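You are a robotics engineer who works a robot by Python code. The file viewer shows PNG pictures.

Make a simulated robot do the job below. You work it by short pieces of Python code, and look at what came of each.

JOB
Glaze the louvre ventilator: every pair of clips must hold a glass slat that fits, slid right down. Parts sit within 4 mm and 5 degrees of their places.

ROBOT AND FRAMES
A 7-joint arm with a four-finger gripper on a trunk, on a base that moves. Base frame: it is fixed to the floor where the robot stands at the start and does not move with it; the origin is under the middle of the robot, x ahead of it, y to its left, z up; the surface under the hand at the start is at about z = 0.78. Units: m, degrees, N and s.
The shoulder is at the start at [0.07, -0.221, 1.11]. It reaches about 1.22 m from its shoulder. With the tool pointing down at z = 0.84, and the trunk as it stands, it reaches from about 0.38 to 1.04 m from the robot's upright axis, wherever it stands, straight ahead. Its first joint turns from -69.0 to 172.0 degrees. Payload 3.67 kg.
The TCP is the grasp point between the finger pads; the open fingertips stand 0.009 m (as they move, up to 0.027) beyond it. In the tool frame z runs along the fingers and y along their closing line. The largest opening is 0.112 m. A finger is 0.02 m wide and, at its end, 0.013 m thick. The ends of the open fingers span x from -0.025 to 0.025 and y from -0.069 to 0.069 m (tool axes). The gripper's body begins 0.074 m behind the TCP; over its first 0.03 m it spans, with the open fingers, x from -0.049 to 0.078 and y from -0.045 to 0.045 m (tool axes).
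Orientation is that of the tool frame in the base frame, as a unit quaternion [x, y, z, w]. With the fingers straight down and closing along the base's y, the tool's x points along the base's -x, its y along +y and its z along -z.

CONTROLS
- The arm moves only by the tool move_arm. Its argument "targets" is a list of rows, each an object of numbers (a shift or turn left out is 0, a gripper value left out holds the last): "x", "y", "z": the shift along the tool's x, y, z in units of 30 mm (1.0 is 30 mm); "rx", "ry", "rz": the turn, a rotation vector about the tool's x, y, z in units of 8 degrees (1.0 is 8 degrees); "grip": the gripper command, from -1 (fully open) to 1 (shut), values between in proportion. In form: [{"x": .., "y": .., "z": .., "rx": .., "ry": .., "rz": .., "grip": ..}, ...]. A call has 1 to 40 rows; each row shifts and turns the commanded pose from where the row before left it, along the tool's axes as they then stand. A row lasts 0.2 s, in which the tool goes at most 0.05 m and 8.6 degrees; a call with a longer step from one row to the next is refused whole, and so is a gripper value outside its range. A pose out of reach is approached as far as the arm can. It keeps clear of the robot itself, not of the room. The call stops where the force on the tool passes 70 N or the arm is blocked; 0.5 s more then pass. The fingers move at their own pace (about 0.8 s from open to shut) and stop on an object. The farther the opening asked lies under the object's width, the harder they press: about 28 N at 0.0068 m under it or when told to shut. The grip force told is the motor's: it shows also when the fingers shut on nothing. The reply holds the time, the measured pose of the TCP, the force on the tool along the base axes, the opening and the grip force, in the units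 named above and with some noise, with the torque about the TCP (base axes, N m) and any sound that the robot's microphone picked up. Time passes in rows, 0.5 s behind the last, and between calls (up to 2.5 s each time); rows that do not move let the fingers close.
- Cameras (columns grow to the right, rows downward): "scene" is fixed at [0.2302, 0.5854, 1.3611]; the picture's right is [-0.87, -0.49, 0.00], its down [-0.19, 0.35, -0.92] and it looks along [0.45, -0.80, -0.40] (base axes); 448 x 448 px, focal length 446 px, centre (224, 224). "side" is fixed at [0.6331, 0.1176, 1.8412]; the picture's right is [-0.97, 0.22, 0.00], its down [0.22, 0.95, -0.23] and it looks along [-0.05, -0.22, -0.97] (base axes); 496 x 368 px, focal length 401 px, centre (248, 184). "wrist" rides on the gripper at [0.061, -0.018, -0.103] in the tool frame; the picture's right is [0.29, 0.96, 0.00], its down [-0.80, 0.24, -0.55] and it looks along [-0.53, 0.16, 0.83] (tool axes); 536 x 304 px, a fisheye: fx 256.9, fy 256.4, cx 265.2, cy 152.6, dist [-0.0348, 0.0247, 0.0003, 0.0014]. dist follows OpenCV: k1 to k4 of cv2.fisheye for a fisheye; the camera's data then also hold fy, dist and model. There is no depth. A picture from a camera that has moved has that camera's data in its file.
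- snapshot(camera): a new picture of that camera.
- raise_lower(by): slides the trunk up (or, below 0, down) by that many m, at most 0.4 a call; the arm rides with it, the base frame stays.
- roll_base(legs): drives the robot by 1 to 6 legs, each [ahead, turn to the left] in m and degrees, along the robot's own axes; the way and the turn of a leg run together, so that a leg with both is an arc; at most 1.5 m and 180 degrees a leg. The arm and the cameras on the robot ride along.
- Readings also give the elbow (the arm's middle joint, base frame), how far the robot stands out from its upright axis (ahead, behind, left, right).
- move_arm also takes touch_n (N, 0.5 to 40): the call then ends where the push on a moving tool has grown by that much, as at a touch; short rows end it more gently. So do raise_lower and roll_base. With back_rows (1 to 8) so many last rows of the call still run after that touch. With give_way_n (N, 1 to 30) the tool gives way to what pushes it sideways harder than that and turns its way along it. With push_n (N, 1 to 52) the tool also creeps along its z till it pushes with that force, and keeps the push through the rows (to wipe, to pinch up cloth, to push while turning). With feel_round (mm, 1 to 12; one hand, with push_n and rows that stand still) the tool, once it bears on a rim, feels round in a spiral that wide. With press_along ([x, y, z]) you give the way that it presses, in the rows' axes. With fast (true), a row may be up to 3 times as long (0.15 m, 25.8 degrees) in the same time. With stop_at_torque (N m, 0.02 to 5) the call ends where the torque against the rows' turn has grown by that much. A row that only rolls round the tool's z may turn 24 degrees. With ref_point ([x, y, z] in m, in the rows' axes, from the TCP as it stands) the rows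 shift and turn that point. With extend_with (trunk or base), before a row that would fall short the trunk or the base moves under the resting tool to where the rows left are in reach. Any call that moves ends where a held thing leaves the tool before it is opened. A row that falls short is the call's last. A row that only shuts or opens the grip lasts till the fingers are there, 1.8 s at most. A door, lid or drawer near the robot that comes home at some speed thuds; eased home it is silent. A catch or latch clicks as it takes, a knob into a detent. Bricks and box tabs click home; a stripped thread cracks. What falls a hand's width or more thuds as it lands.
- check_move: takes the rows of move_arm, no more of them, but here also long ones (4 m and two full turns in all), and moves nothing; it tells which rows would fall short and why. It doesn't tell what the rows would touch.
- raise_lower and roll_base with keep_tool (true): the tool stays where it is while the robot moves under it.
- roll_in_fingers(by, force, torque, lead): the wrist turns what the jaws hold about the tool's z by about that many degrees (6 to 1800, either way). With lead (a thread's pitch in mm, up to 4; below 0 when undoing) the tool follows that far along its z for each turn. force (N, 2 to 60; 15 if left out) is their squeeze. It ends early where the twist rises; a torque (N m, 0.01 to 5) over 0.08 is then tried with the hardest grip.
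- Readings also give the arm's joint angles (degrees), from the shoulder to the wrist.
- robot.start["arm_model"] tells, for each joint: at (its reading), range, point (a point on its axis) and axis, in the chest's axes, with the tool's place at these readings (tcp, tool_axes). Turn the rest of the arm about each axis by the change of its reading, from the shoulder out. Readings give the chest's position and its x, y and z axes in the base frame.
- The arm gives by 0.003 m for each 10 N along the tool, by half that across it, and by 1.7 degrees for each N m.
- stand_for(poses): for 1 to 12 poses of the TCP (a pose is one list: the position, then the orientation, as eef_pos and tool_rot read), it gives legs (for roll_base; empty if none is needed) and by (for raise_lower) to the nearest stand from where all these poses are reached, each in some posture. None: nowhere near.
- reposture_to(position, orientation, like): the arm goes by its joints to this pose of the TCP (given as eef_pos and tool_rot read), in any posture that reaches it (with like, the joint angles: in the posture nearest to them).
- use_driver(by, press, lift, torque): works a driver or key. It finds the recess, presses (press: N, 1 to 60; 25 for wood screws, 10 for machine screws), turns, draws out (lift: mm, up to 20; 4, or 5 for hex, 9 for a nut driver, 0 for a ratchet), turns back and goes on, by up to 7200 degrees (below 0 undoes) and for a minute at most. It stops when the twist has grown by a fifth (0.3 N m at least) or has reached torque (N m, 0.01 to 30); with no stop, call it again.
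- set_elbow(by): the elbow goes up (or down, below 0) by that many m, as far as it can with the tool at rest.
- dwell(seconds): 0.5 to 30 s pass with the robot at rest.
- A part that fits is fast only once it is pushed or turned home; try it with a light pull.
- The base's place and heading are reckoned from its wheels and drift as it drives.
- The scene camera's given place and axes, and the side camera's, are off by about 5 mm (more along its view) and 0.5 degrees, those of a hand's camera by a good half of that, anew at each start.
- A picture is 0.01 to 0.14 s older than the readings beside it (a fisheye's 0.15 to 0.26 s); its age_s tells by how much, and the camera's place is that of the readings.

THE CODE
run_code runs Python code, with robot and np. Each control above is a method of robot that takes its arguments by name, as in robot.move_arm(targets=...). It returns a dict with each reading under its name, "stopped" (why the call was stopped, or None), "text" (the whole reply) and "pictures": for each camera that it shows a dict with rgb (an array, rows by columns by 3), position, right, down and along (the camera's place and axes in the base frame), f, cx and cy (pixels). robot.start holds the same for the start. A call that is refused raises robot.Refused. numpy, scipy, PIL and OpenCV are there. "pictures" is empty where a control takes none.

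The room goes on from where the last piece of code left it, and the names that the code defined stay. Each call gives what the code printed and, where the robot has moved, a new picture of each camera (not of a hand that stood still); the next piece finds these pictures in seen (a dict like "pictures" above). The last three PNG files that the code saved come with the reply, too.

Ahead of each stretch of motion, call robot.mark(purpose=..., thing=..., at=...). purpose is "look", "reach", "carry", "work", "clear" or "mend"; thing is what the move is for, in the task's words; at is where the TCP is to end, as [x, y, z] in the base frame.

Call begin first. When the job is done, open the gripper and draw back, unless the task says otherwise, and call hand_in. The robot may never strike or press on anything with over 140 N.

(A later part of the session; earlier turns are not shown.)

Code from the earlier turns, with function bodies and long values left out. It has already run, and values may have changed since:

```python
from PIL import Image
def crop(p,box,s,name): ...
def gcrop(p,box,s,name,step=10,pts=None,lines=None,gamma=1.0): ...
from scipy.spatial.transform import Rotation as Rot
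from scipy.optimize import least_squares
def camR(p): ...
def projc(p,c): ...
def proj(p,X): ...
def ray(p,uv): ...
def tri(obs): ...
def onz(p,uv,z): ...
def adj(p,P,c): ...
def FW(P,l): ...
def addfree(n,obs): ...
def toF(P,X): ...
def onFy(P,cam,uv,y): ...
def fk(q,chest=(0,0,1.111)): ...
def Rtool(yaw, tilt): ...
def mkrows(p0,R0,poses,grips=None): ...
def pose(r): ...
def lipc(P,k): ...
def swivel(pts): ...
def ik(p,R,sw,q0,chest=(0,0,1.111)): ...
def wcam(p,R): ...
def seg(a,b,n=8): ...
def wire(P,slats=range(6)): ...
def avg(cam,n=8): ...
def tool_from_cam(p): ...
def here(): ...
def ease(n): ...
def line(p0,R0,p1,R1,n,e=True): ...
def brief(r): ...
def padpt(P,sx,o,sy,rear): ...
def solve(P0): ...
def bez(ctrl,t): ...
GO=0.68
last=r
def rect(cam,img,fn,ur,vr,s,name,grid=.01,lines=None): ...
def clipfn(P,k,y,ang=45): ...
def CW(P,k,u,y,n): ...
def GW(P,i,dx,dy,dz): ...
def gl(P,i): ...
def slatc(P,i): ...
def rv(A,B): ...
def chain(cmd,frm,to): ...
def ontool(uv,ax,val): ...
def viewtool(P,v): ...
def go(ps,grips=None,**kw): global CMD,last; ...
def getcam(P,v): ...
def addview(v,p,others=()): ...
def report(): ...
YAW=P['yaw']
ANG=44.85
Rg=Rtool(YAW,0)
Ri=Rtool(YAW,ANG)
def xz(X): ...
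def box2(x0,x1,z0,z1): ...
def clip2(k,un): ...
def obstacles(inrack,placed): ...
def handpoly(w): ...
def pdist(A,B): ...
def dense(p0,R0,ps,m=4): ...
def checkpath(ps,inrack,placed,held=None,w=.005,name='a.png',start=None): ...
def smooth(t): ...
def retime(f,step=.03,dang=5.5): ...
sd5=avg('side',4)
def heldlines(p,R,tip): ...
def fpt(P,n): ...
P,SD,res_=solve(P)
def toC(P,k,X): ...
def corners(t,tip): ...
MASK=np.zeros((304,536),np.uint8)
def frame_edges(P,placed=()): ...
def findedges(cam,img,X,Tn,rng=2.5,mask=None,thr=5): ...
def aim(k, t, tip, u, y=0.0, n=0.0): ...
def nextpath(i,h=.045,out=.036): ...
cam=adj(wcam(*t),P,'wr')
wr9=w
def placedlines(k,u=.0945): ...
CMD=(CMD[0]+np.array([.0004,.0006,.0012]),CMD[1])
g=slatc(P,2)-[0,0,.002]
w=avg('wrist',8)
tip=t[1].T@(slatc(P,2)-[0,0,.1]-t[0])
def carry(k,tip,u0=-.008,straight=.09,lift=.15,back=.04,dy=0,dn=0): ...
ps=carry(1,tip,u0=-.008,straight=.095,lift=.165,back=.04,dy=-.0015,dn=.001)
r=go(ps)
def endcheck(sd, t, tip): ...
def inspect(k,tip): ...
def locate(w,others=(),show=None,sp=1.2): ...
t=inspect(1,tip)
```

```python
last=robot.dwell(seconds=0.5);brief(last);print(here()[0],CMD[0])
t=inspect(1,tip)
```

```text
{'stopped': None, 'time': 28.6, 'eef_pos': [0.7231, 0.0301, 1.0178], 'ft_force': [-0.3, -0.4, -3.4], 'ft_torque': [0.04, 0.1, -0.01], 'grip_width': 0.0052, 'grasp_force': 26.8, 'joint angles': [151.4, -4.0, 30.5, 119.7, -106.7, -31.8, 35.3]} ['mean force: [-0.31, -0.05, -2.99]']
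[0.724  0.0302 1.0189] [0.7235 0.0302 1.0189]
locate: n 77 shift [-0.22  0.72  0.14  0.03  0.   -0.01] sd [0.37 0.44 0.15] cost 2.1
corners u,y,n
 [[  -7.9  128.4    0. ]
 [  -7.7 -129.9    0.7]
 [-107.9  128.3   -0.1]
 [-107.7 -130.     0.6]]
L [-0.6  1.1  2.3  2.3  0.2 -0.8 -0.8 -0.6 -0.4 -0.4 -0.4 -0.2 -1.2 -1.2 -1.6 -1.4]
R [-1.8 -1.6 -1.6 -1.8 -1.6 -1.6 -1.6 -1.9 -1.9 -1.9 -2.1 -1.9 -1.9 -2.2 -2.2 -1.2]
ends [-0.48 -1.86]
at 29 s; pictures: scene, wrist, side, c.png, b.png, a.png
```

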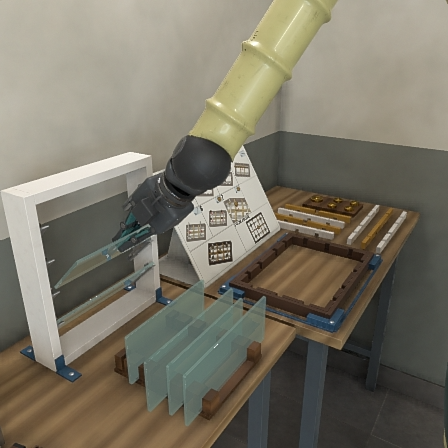

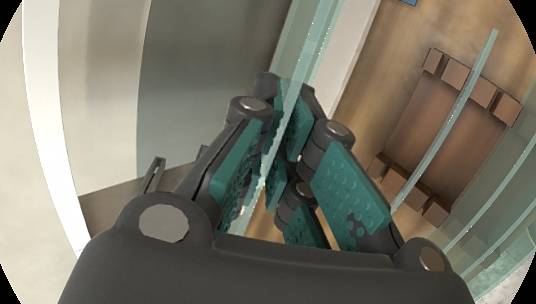

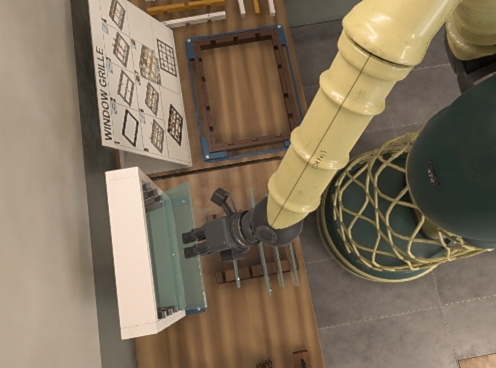

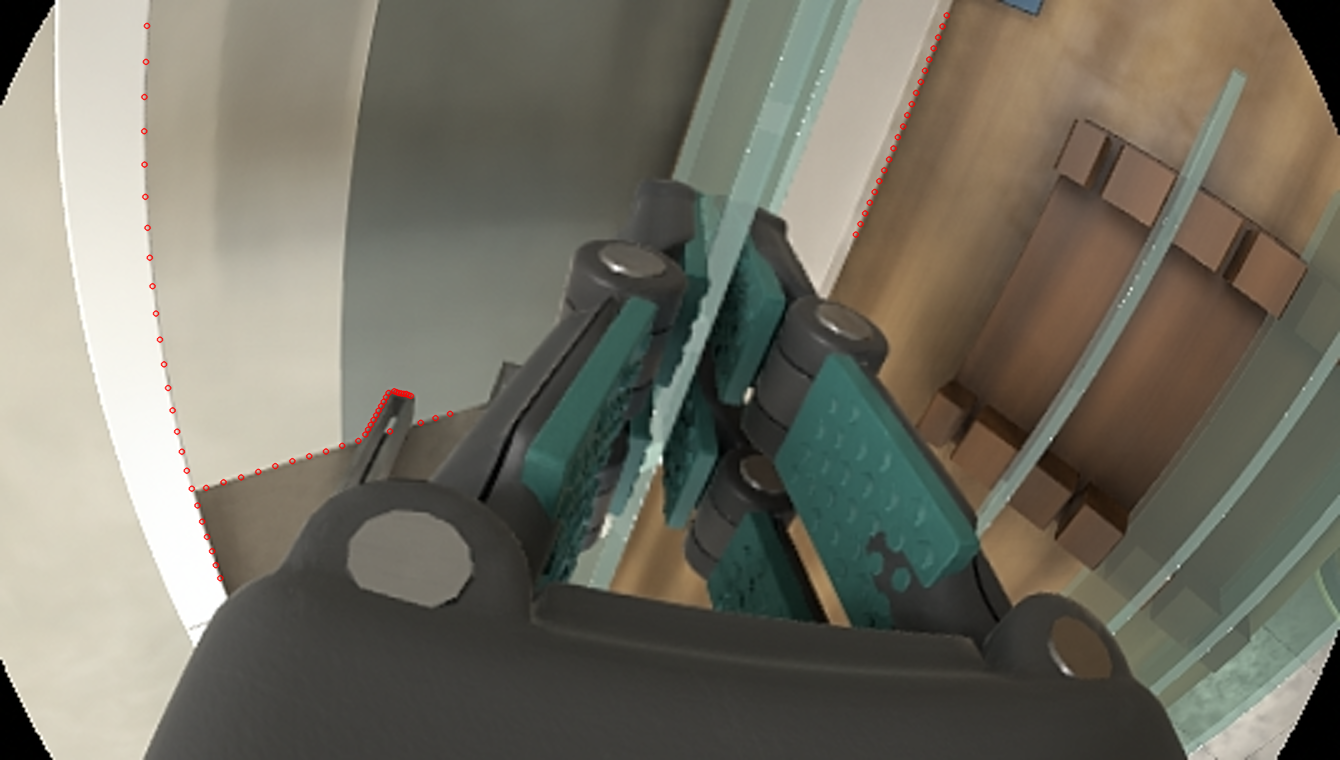

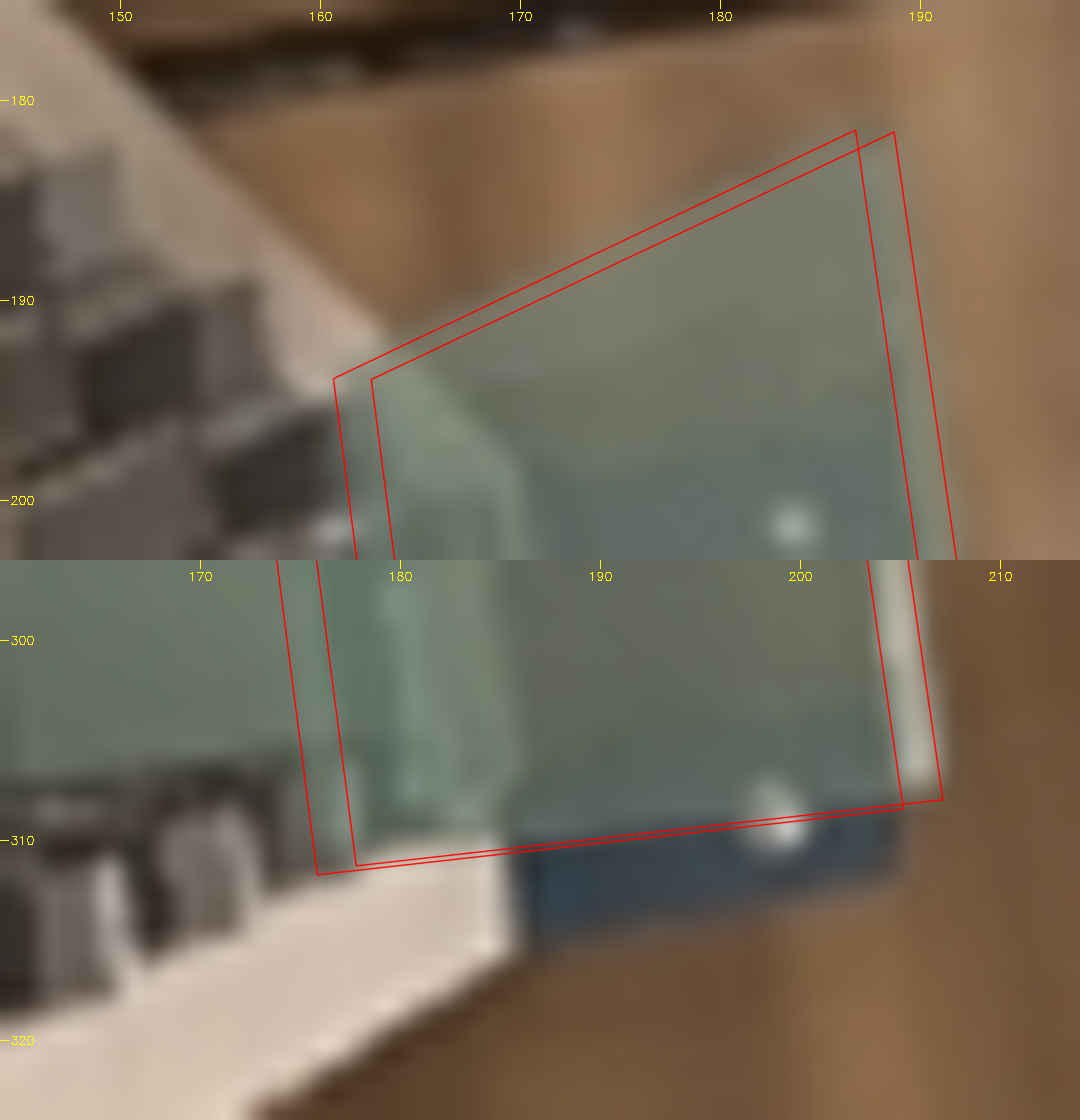

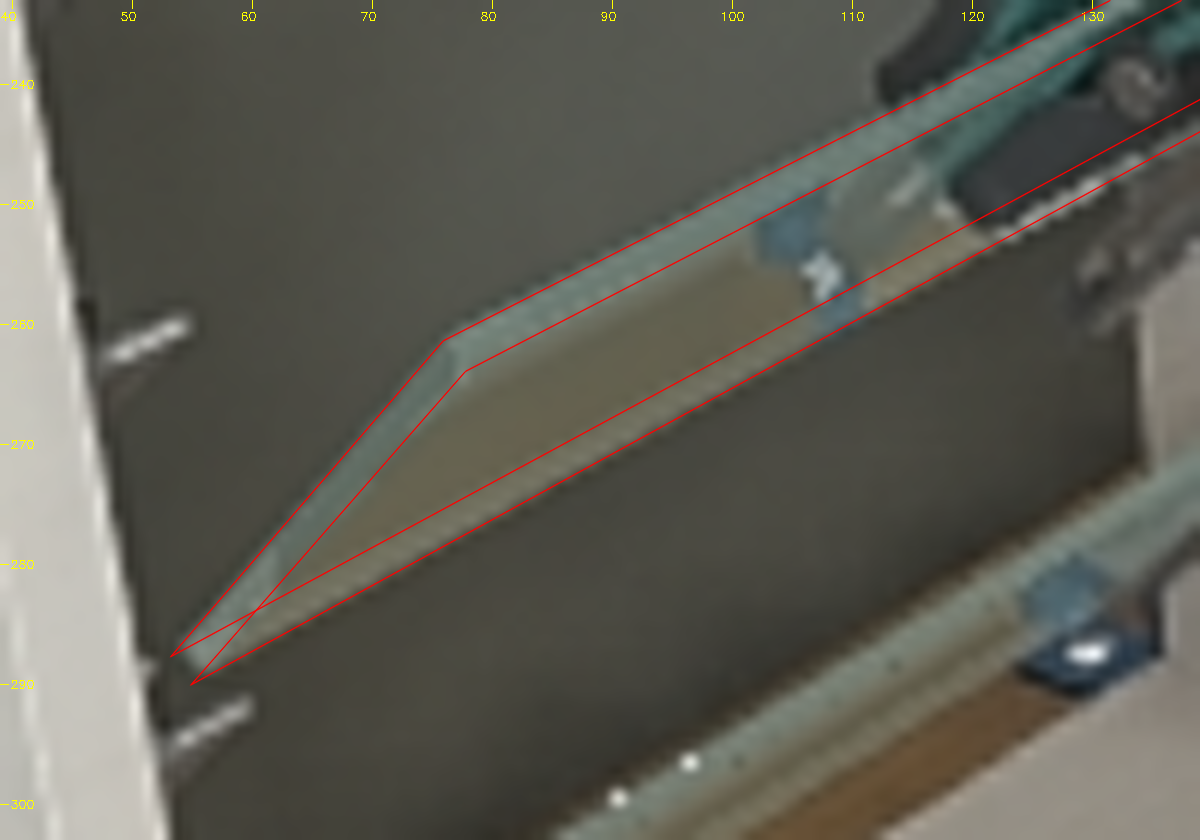

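```python
tip[0]=.0021
def slide(k,t,tip,uend=.099):
    global CMD
    qa=aim(k,t,tip,-.004,n=.0001);qb=aim(k,t,tip,uend,n=.0001)
    r=robot.move_arm(targets=mkrows(*CMD,[(qa,Ri)]+line(qa,Ri,qb,Ri,21,False)),touch_n=5);brief(r)
    m=(here()[0]+pose(r)[0])/2;tt=(m,here()[1]);print((toC(P,k,corners(tt,tip))*1e3).round(1))
    d=(qb-qa)/np.linalg.norm(qb-qa);CMD=(qa+d*((m-qa)@d) if r['stopped'] else qb,Ri)
    return r
robot.mark(purpose='work',thing='glass slat, slid down the second pair of clips',at=(CW(P,1,.0945,0,P['nc'])-Ri@tip).tolist())
last=slide(1,t,tip)
gcrop(avg('scene',3),(30,180,200,340),7,'a.png');gcrop(avg('side',3),(140,180,240,330),7,'b.png')
```

```text
{'stopped': "stopped in row 22: the force on the tool changed by as much as was asked; the commanded pose now lies on the row's line, as far along as the tool got", 'time': 33.8, 'eef_pos': [0.7956, 0.0274, 0.9452], 'ft_force': [-0.8, -0.7, -1.6], 'ft_torque': [-0.01, 0.03, -0.09], 'grip_width': 0.0052, 'grasp_force': 26.7, 'joint angles': [140.2, -5.1, 26.9, 111.3, -115.0, -31.9, 39.1]} ["joints allow a turn about the tool's z of: [200.0, -30.0]", "stopped in row 22: the force on the tool changed by as much as was asked; the commanded pose now lies on the row's line, as far along as the tool got"]
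[[  95.2  127.7   -0.2]
 [  95.4 -130.6    0.5]
 [  -4.8  127.6   -0.4]
 [  -4.6 -130.7    0.3]]
at 34 s; pictures: scene, wrist, side, a.png, b.png
```

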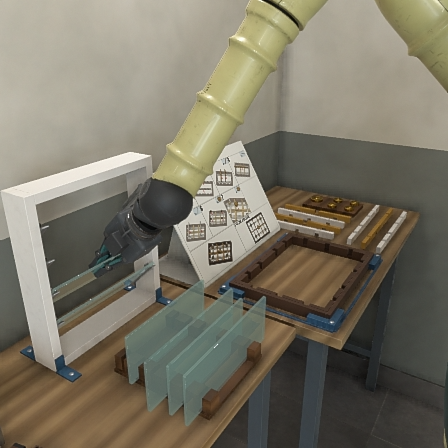

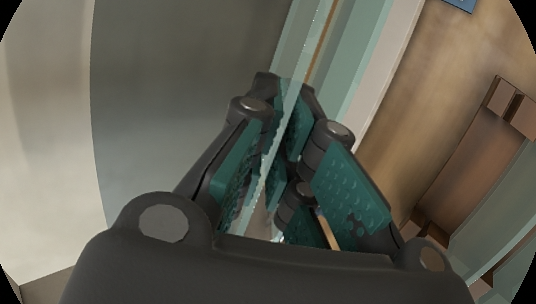

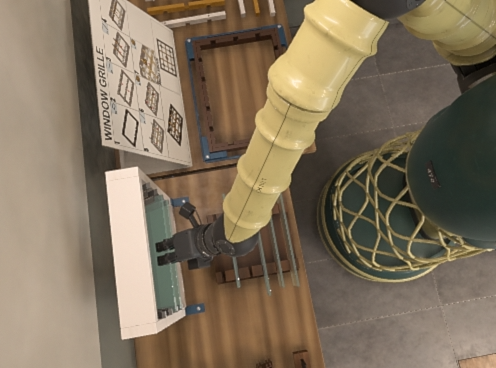

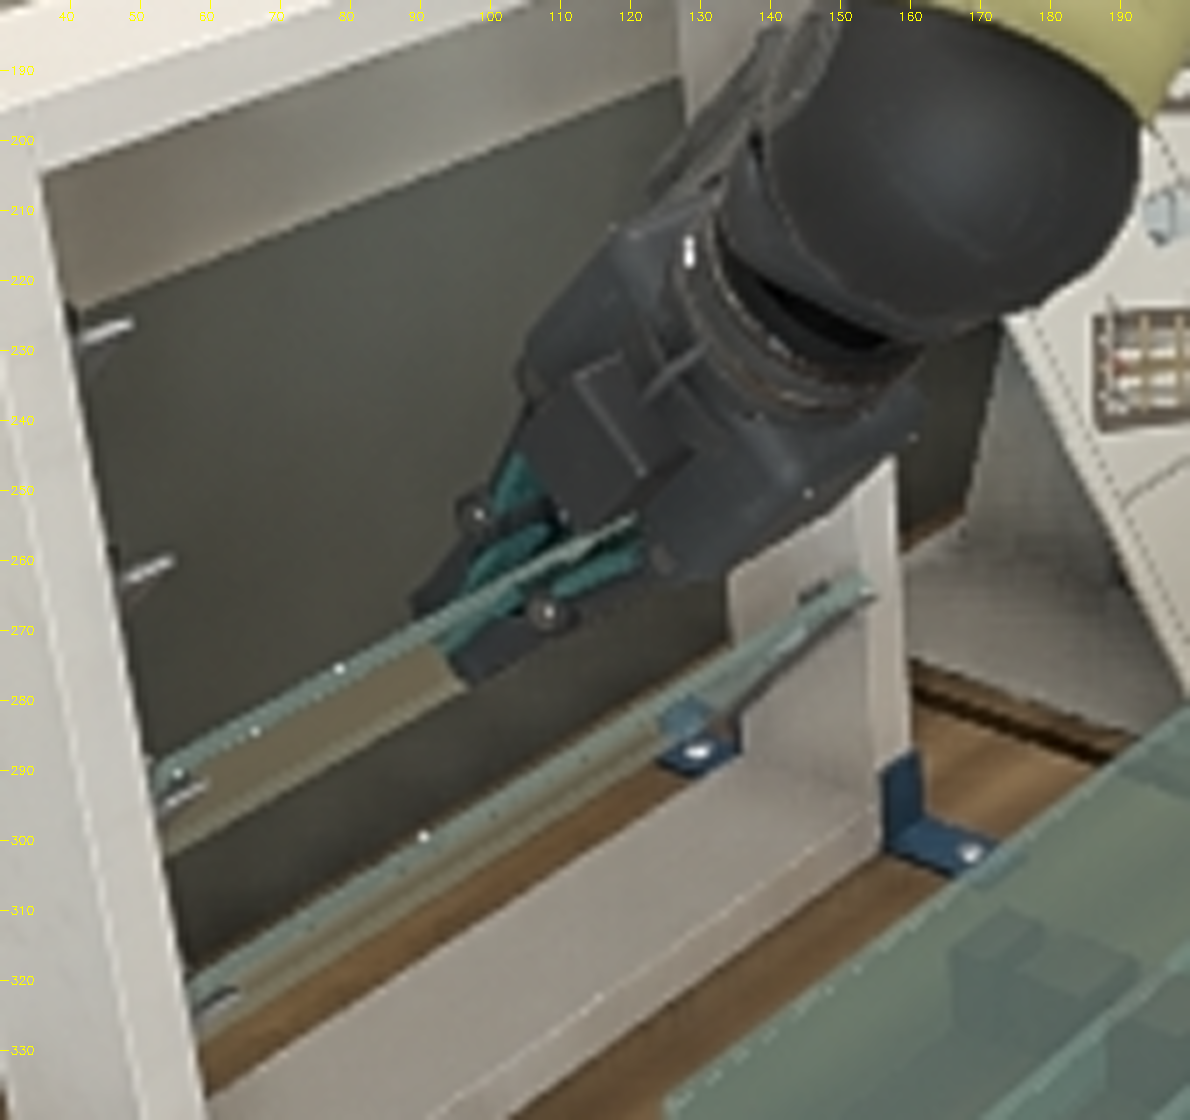

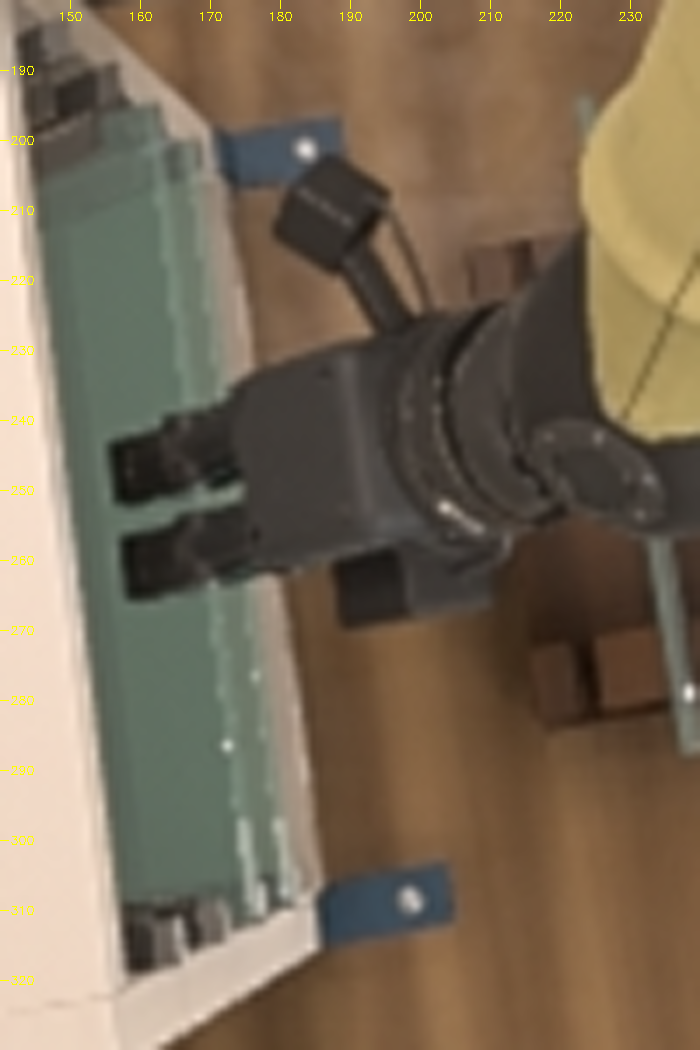

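```python
def nextpath(i,h=.045,out=.036,c1=.045,c2=.04):
    a=CMD[0];a1=a-Ri[:,2]*out;b=slatc(P,i)+[0,0,h]
    def f(t):
        if t<.2: return a+(a1-a)*t/.2,Ri
        s=(t-.2)/.8
        return bez([a1,a1-Ri[:,2]*c1,b+[0,0,c2],b],s),Rtool(YAW,ANG*(1-smooth(s/.92)))
    return retime(f)
ps=nextpath(3,c1=.04,c2=.06)
md=checkpath(ps,[1,3,4,5],[0],w=.0187)
assert min(md.values())>10
ck=robot.check_move(targets=mkrows(*CMD,ps))['text'];print(ck);assert 'every row' in ck
robot.mark(purpose='clear',thing='glass slat in the second pair of clips',at=(CMD[0]-Ri[:,2]*.036).tolist())
r=go([CMD],[GO])
robot.mark(purpose='reach',thing='third long glass slat',at=(slatc(P,3)-[0,0,.002]).tolist())
r=go(ps+[ps[-1]])
def over(i,placed):
    w=avg('wrist',8);t=locate(w,[pose(last)[0],CMD[0]],sp=.7);print('slat top in tool',t[1].T@(slatc(P,i)-t[0]),'vis-cmd',(t[0]-CMD[0])*1e3)
    cam=adj(wcam(*t),P,'wr')
    gcrop(w,(0,0,536,304),2.7,'a.png',step=20,lines=[proj(cam,[GW(P,i,dx,y,0) for y in np.linspace(-.11,.11,20)]) for dx in(-.0025,.0025)])
    gcrop(w,(215,205,265,245),20,'b.png',pts=[proj(cam,fpt(P,f'g{i}lt'))[0]])
    gcrop(avg('scene',3),(30,170,180,340),7,'c.png')
    return w,t
w,t=over(3,[0,1])
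```

```text
{'hand-slat3': 19.0, 'hand-slat4': 21.2, 'hand-placed0': 25.1} max step 21.01710251231189 5.167413043592962
every row is in reach
{'stopped': None, 'time': 34.4, 'eef_pos': [0.7961, 0.0272, 0.945], 'ft_force': [0.3, 0.8, 0.4], 'ft_torque': [-0.06, 0.0, 0.0], 'grip_width': 0.0181, 'grasp_force': 0.0, 'joint angles': [140.2, -5.1, 26.9, 111.2, -115.0, -31.9, 39.0]} ['mean force: [-0.45, -0.31, -0.59]', "joints allow a turn about the tool's z of: [200.0, -30.0]"]
cmd [0.7958 0.0277 0.9452] cam-cmd [-0.  -1.2 -1. ] [-0.07  0.1   0.13] read-cmd [ 0.3 -0.5 -0.2]
{'stopped': None, 'time': 37.7, 'eef_pos': [0.5888, 0.043, 0.9302], 'ft_force': [0.4, 0.1, 0.5], 'ft_torque': [-0.01, 0.01, -0.02], 'grip_width': 0.0181, 'grasp_force': 0.0, 'joint angles': [136.1, 10.9, 44.0, 117.3, -52.7, -46.8, -15.0]} ["joints allow a turn about the tool's z of: [150.0, -170.0]"]
cmd [0.5888 0.0431 0.9311] cam-cmd [-0.1 -2.  -2.4] [-0.05  0.03  0.07] read-cmd [-0.  -0.1 -0.9]
locate: n 113 shift [ 1.23  0.64  2.   -0.01 -0.15  0.03] sd [0.44 0.44 0.53] cost 22.7
slat top in tool [-0.      0.0013  0.0459] vis-cmd [ 1.2013 -0.0628  0.8787]
at 38 s; pictures: scene, wrist, side, a.png, b.png, c.png
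```

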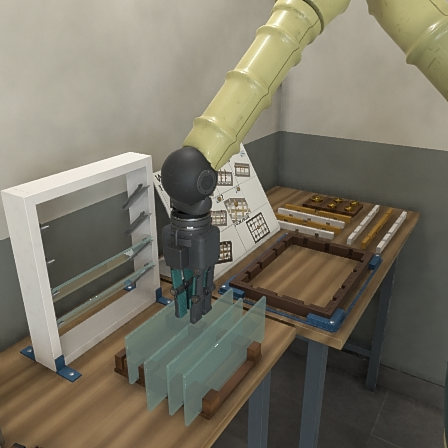

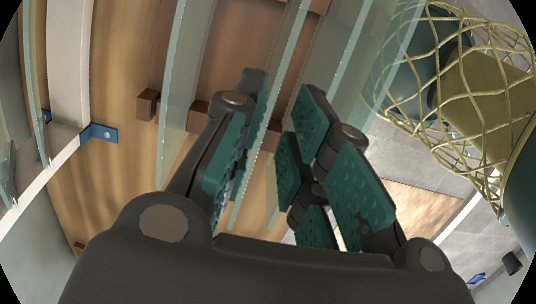

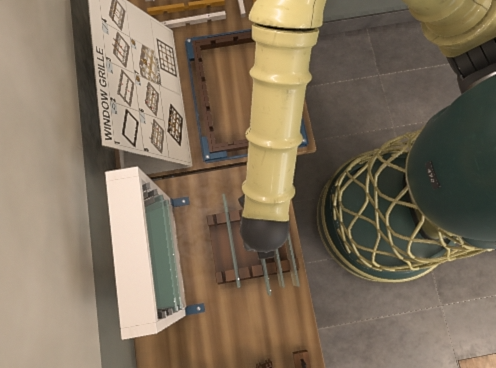

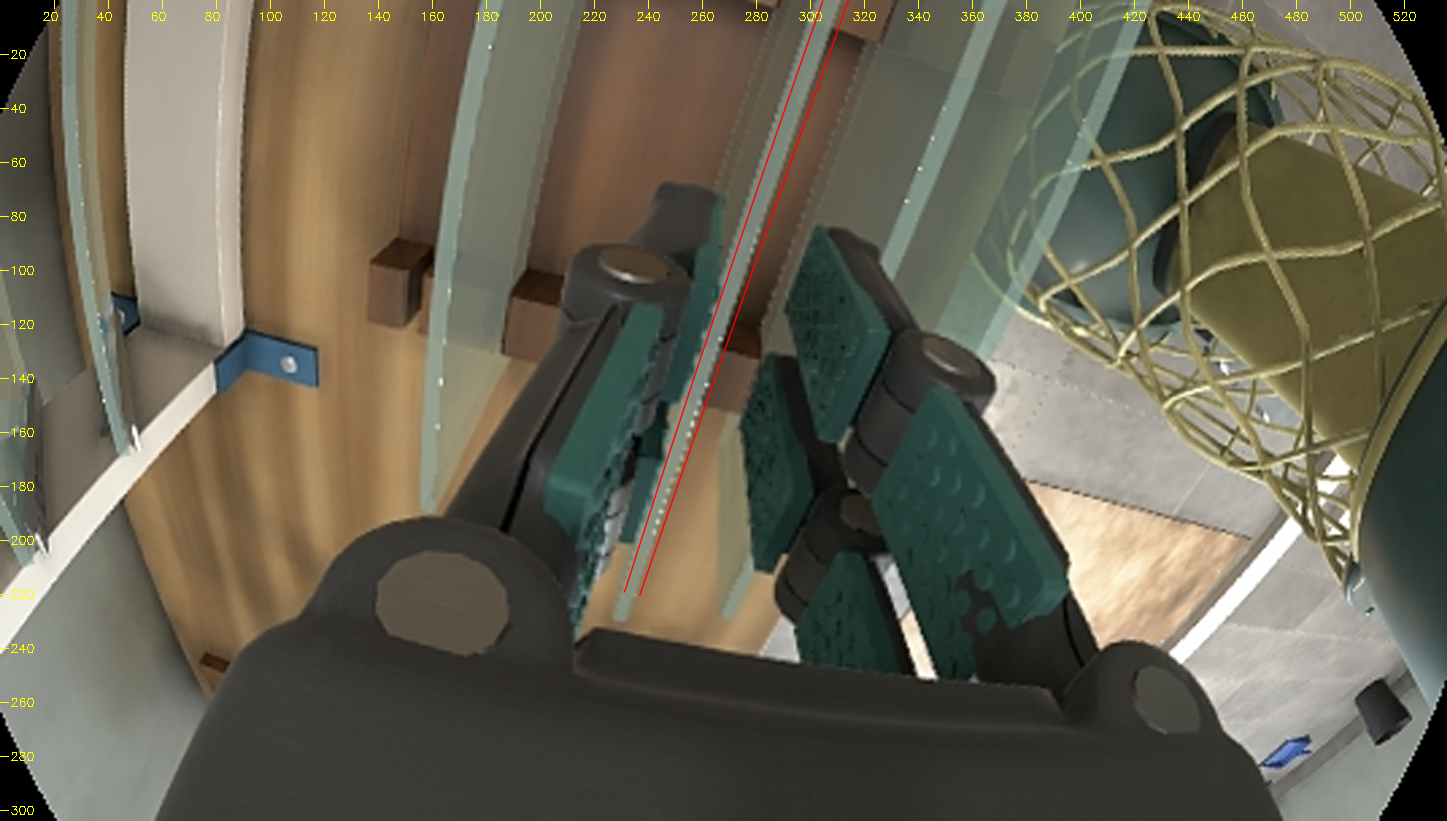

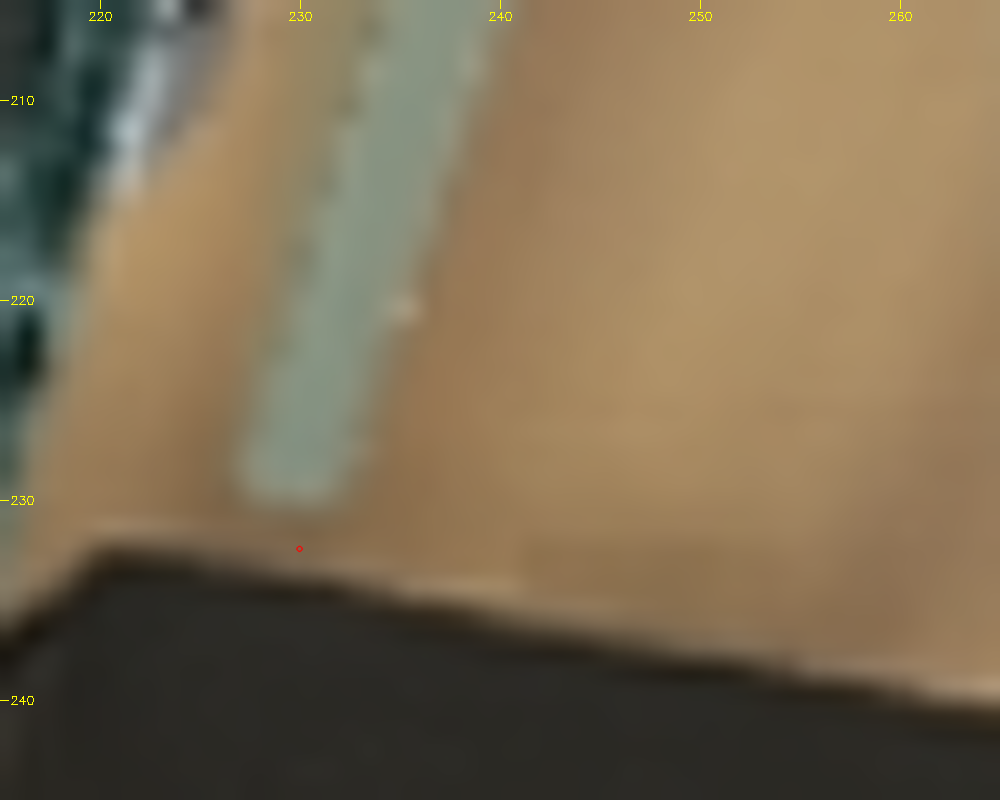

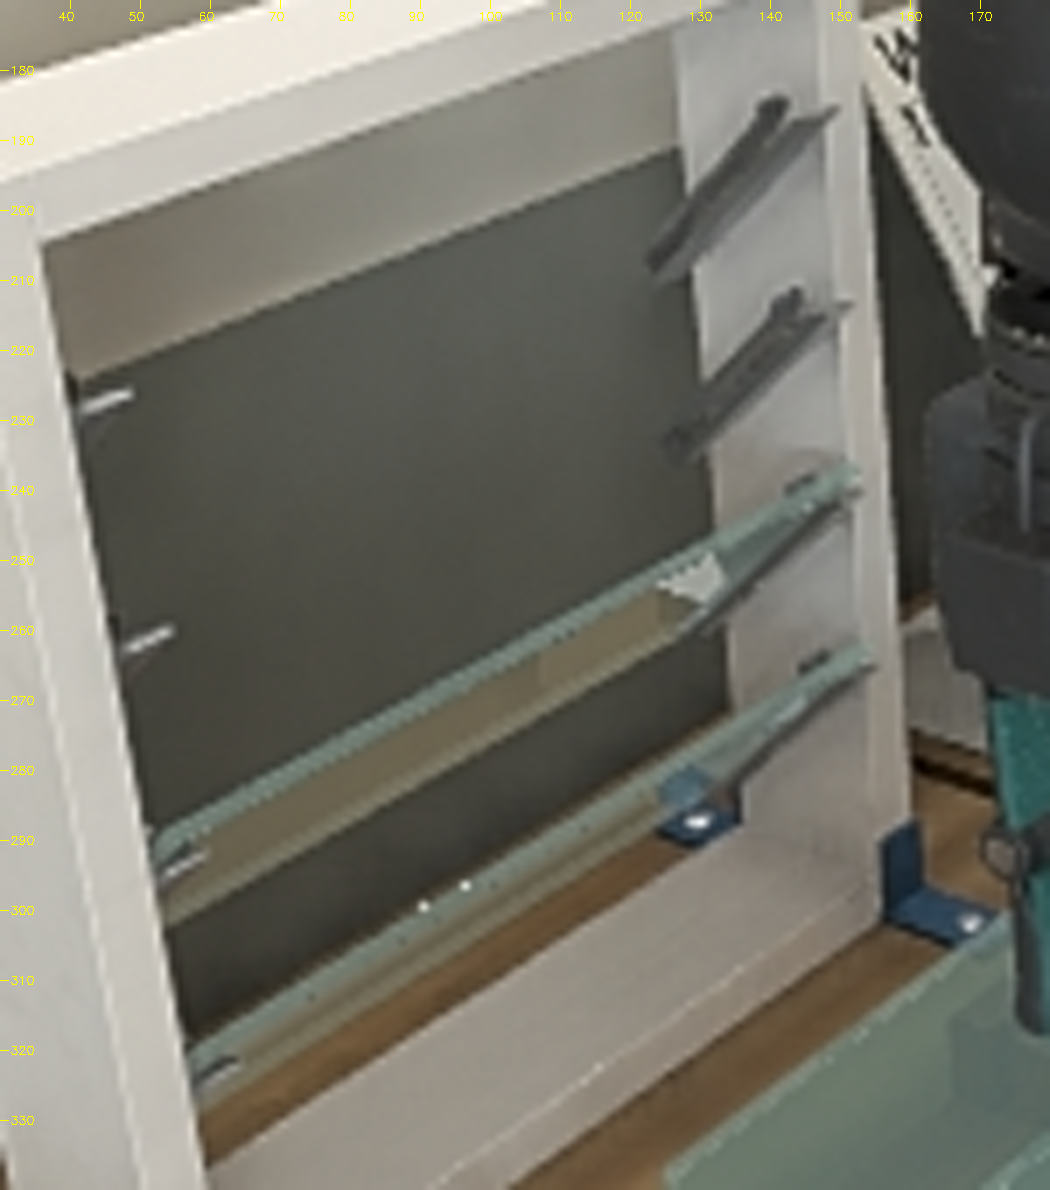

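```python
g=slatc(P,3)-[0,0.0005,.002]
r=go(line(*CMD,g,Rg,4)+[(g,Rg)],[None]*4+[1.0])
w=avg('wrist',8);t=locate(w,[pose(r)[0],CMD[0]],'b.png',sp=.5);tip=t[1].T@(slatc(P,3)-[0,0,.1]-t[0]);print('tip',tip,'top',t[1].T@(slatc(P,3)-t[0]))
tip[1]=.0004;tip[0]+=.0007
ps=carry(2,tip,straight=.095,lift=.20,back=.05,dy=-.0005,dn=.0007);checkpath(ps,[1,4,5],[0,1],held=-.002,name='c.png');print(len(ps),robot.check_move(targets=mkrows(*CMD,ps+[(ps[-1][0]+Ri[:,2]*.105,Ri)]))['text'])
```

```text
{'stopped': None, 'time': 39.3, 'eef_pos': [0.5908, 0.0422, 0.8833], 'ft_force': [0.5, -0.5, -0.3], 'ft_torque': [-0.21, 0.06, 0.04], 'grip_width': 0.0053, 'grasp_force': 26.7, 'joint angles': [133.5, 8.2, 41.1, 117.3, -55.2, -42.1, -13.3]} ["joints allow a turn about the tool's z of: [140.0, -170.0]"]
cmd [0.5888 0.0426 0.8841] cam-cmd [ 0.4  1.  -1.7] [ 0.03 -0.09  0.18] read-cmd [ 2.  -0.4 -0.8]
locate: n 88 shift [-0.18 -0.07 -0.07 -0.01  0.01 -0.01] sd [0.34 0.36 0.37] cost 7.6
tip [-0.0003  0.0008  0.0971] top [-0.0003  0.0006 -0.0029]
{'hand-slat4': 15.6, 'glass-slat4': 29.2, 'glass-clip2': 7.6} max step 27.854482993123217 5.36515134223673
18 every row is in reach
at 39 s; pictures: scene, wrist, side, b.png, c.png
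```

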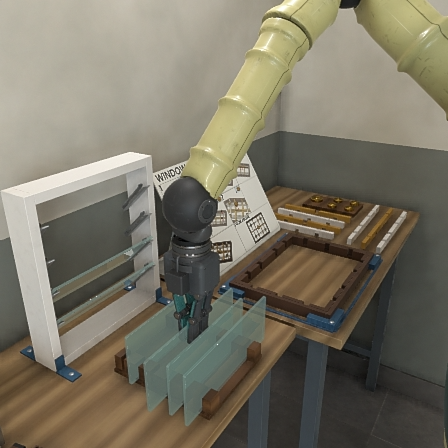

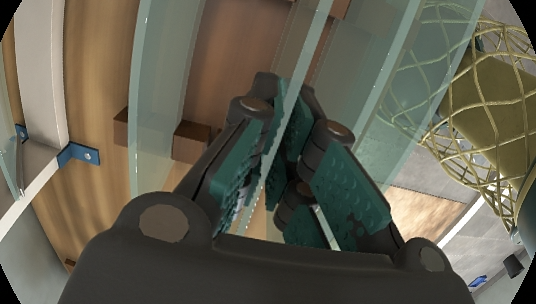

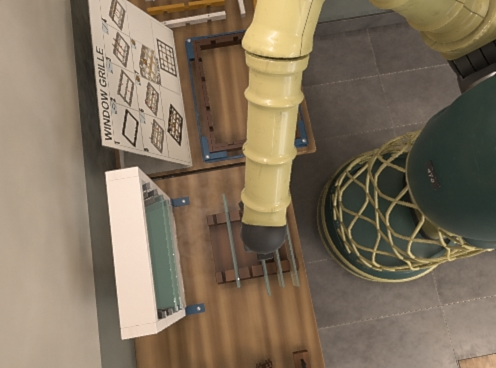

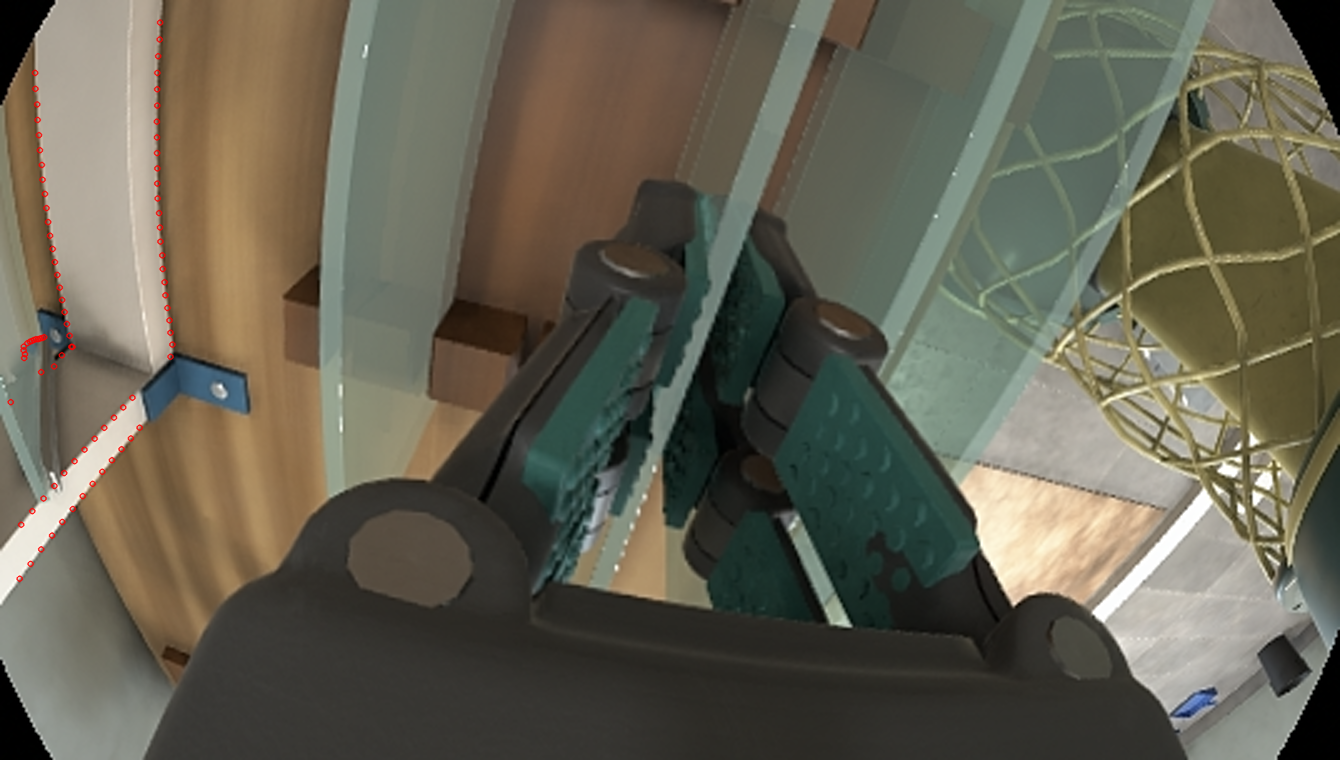

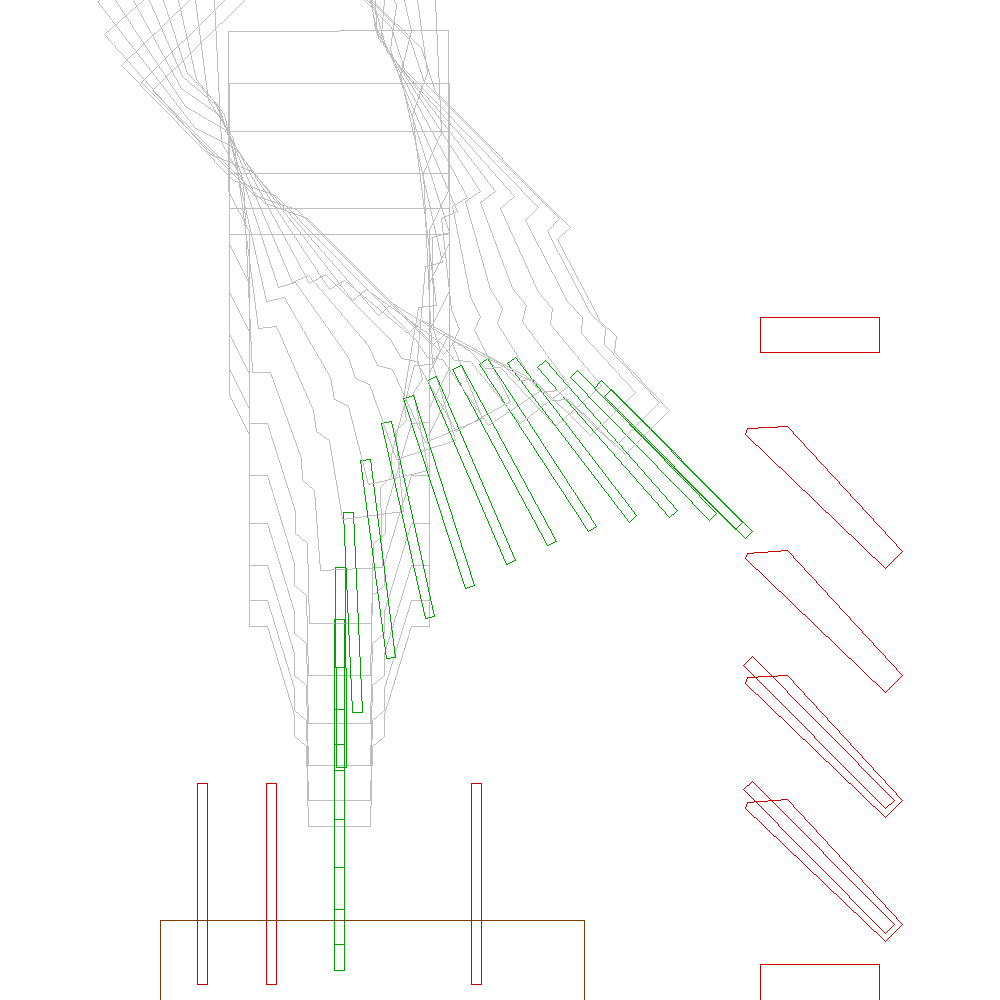

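```python
ps=carry(2,tip,u0=-.009,straight=.095,lift=.20,back=.05,dy=-.0005,dn=.0005)
robot.mark(purpose='carry',thing='glass slat into the third pair of clips',at=(CW(P,2,.0945,0,P['nc'])-Ri@tip).tolist())
r=go(ps+[ps[-1]]*2)
t=inspect(2,tip)
```

```text
{'stopped': None, 'time': 43.4, 'eef_pos': [0.7242, 0.0304, 1.0806], 'ft_force': [-0.2, -0.5, -2.8], 'ft_torque': [-0.01, 0.12, 0.04], 'grip_width': 0.0053, 'grasp_force': 26.8, 'joint angles': [157.3, -3.1, 30.6, 118.2, -93.8, -29.2, 22.6]} ['mean force: [0.1, 0.12, -3.34]', "joints allow a turn about the tool's z of: [150.0, -190.0]"]
cmd [0.7232 0.0305 1.0807] cam-cmd [ 0.4 -1.7  0.2] [0.03 0.06 0.11] read-cmd [ 1.  -0.1 -0.1]
locate: n 73 shift [-0.42  0.43  0.61  0.01  0.01 -0.  ] sd [0.5  0.58 0.27] cost 1.5
corners u,y,n
 [[  -9.5  128.4    1. ]
 [  -9.  -129.9    1.2]
 [-109.5  128.2    0.7]
 [-109.  -130.1    0.9]]
L [ 0.5  0.7  0.7  0.5  0.4  0.7  0.9  0.9  nan -0.  -0.  -0.   0.4  0.4  0.2 -0.2]
R [-1.1 -1.1 -1.1 -1.3 -2.2 -3.7  nan  nan -0.7 -0.7 -0.7 -0.7 -0.7 -0.7 -0.7 -1.8]
ends [ 0.37 -0.88]
at 43 s; pictures: scene, wrist, side, c.png, b.png, a.png
```

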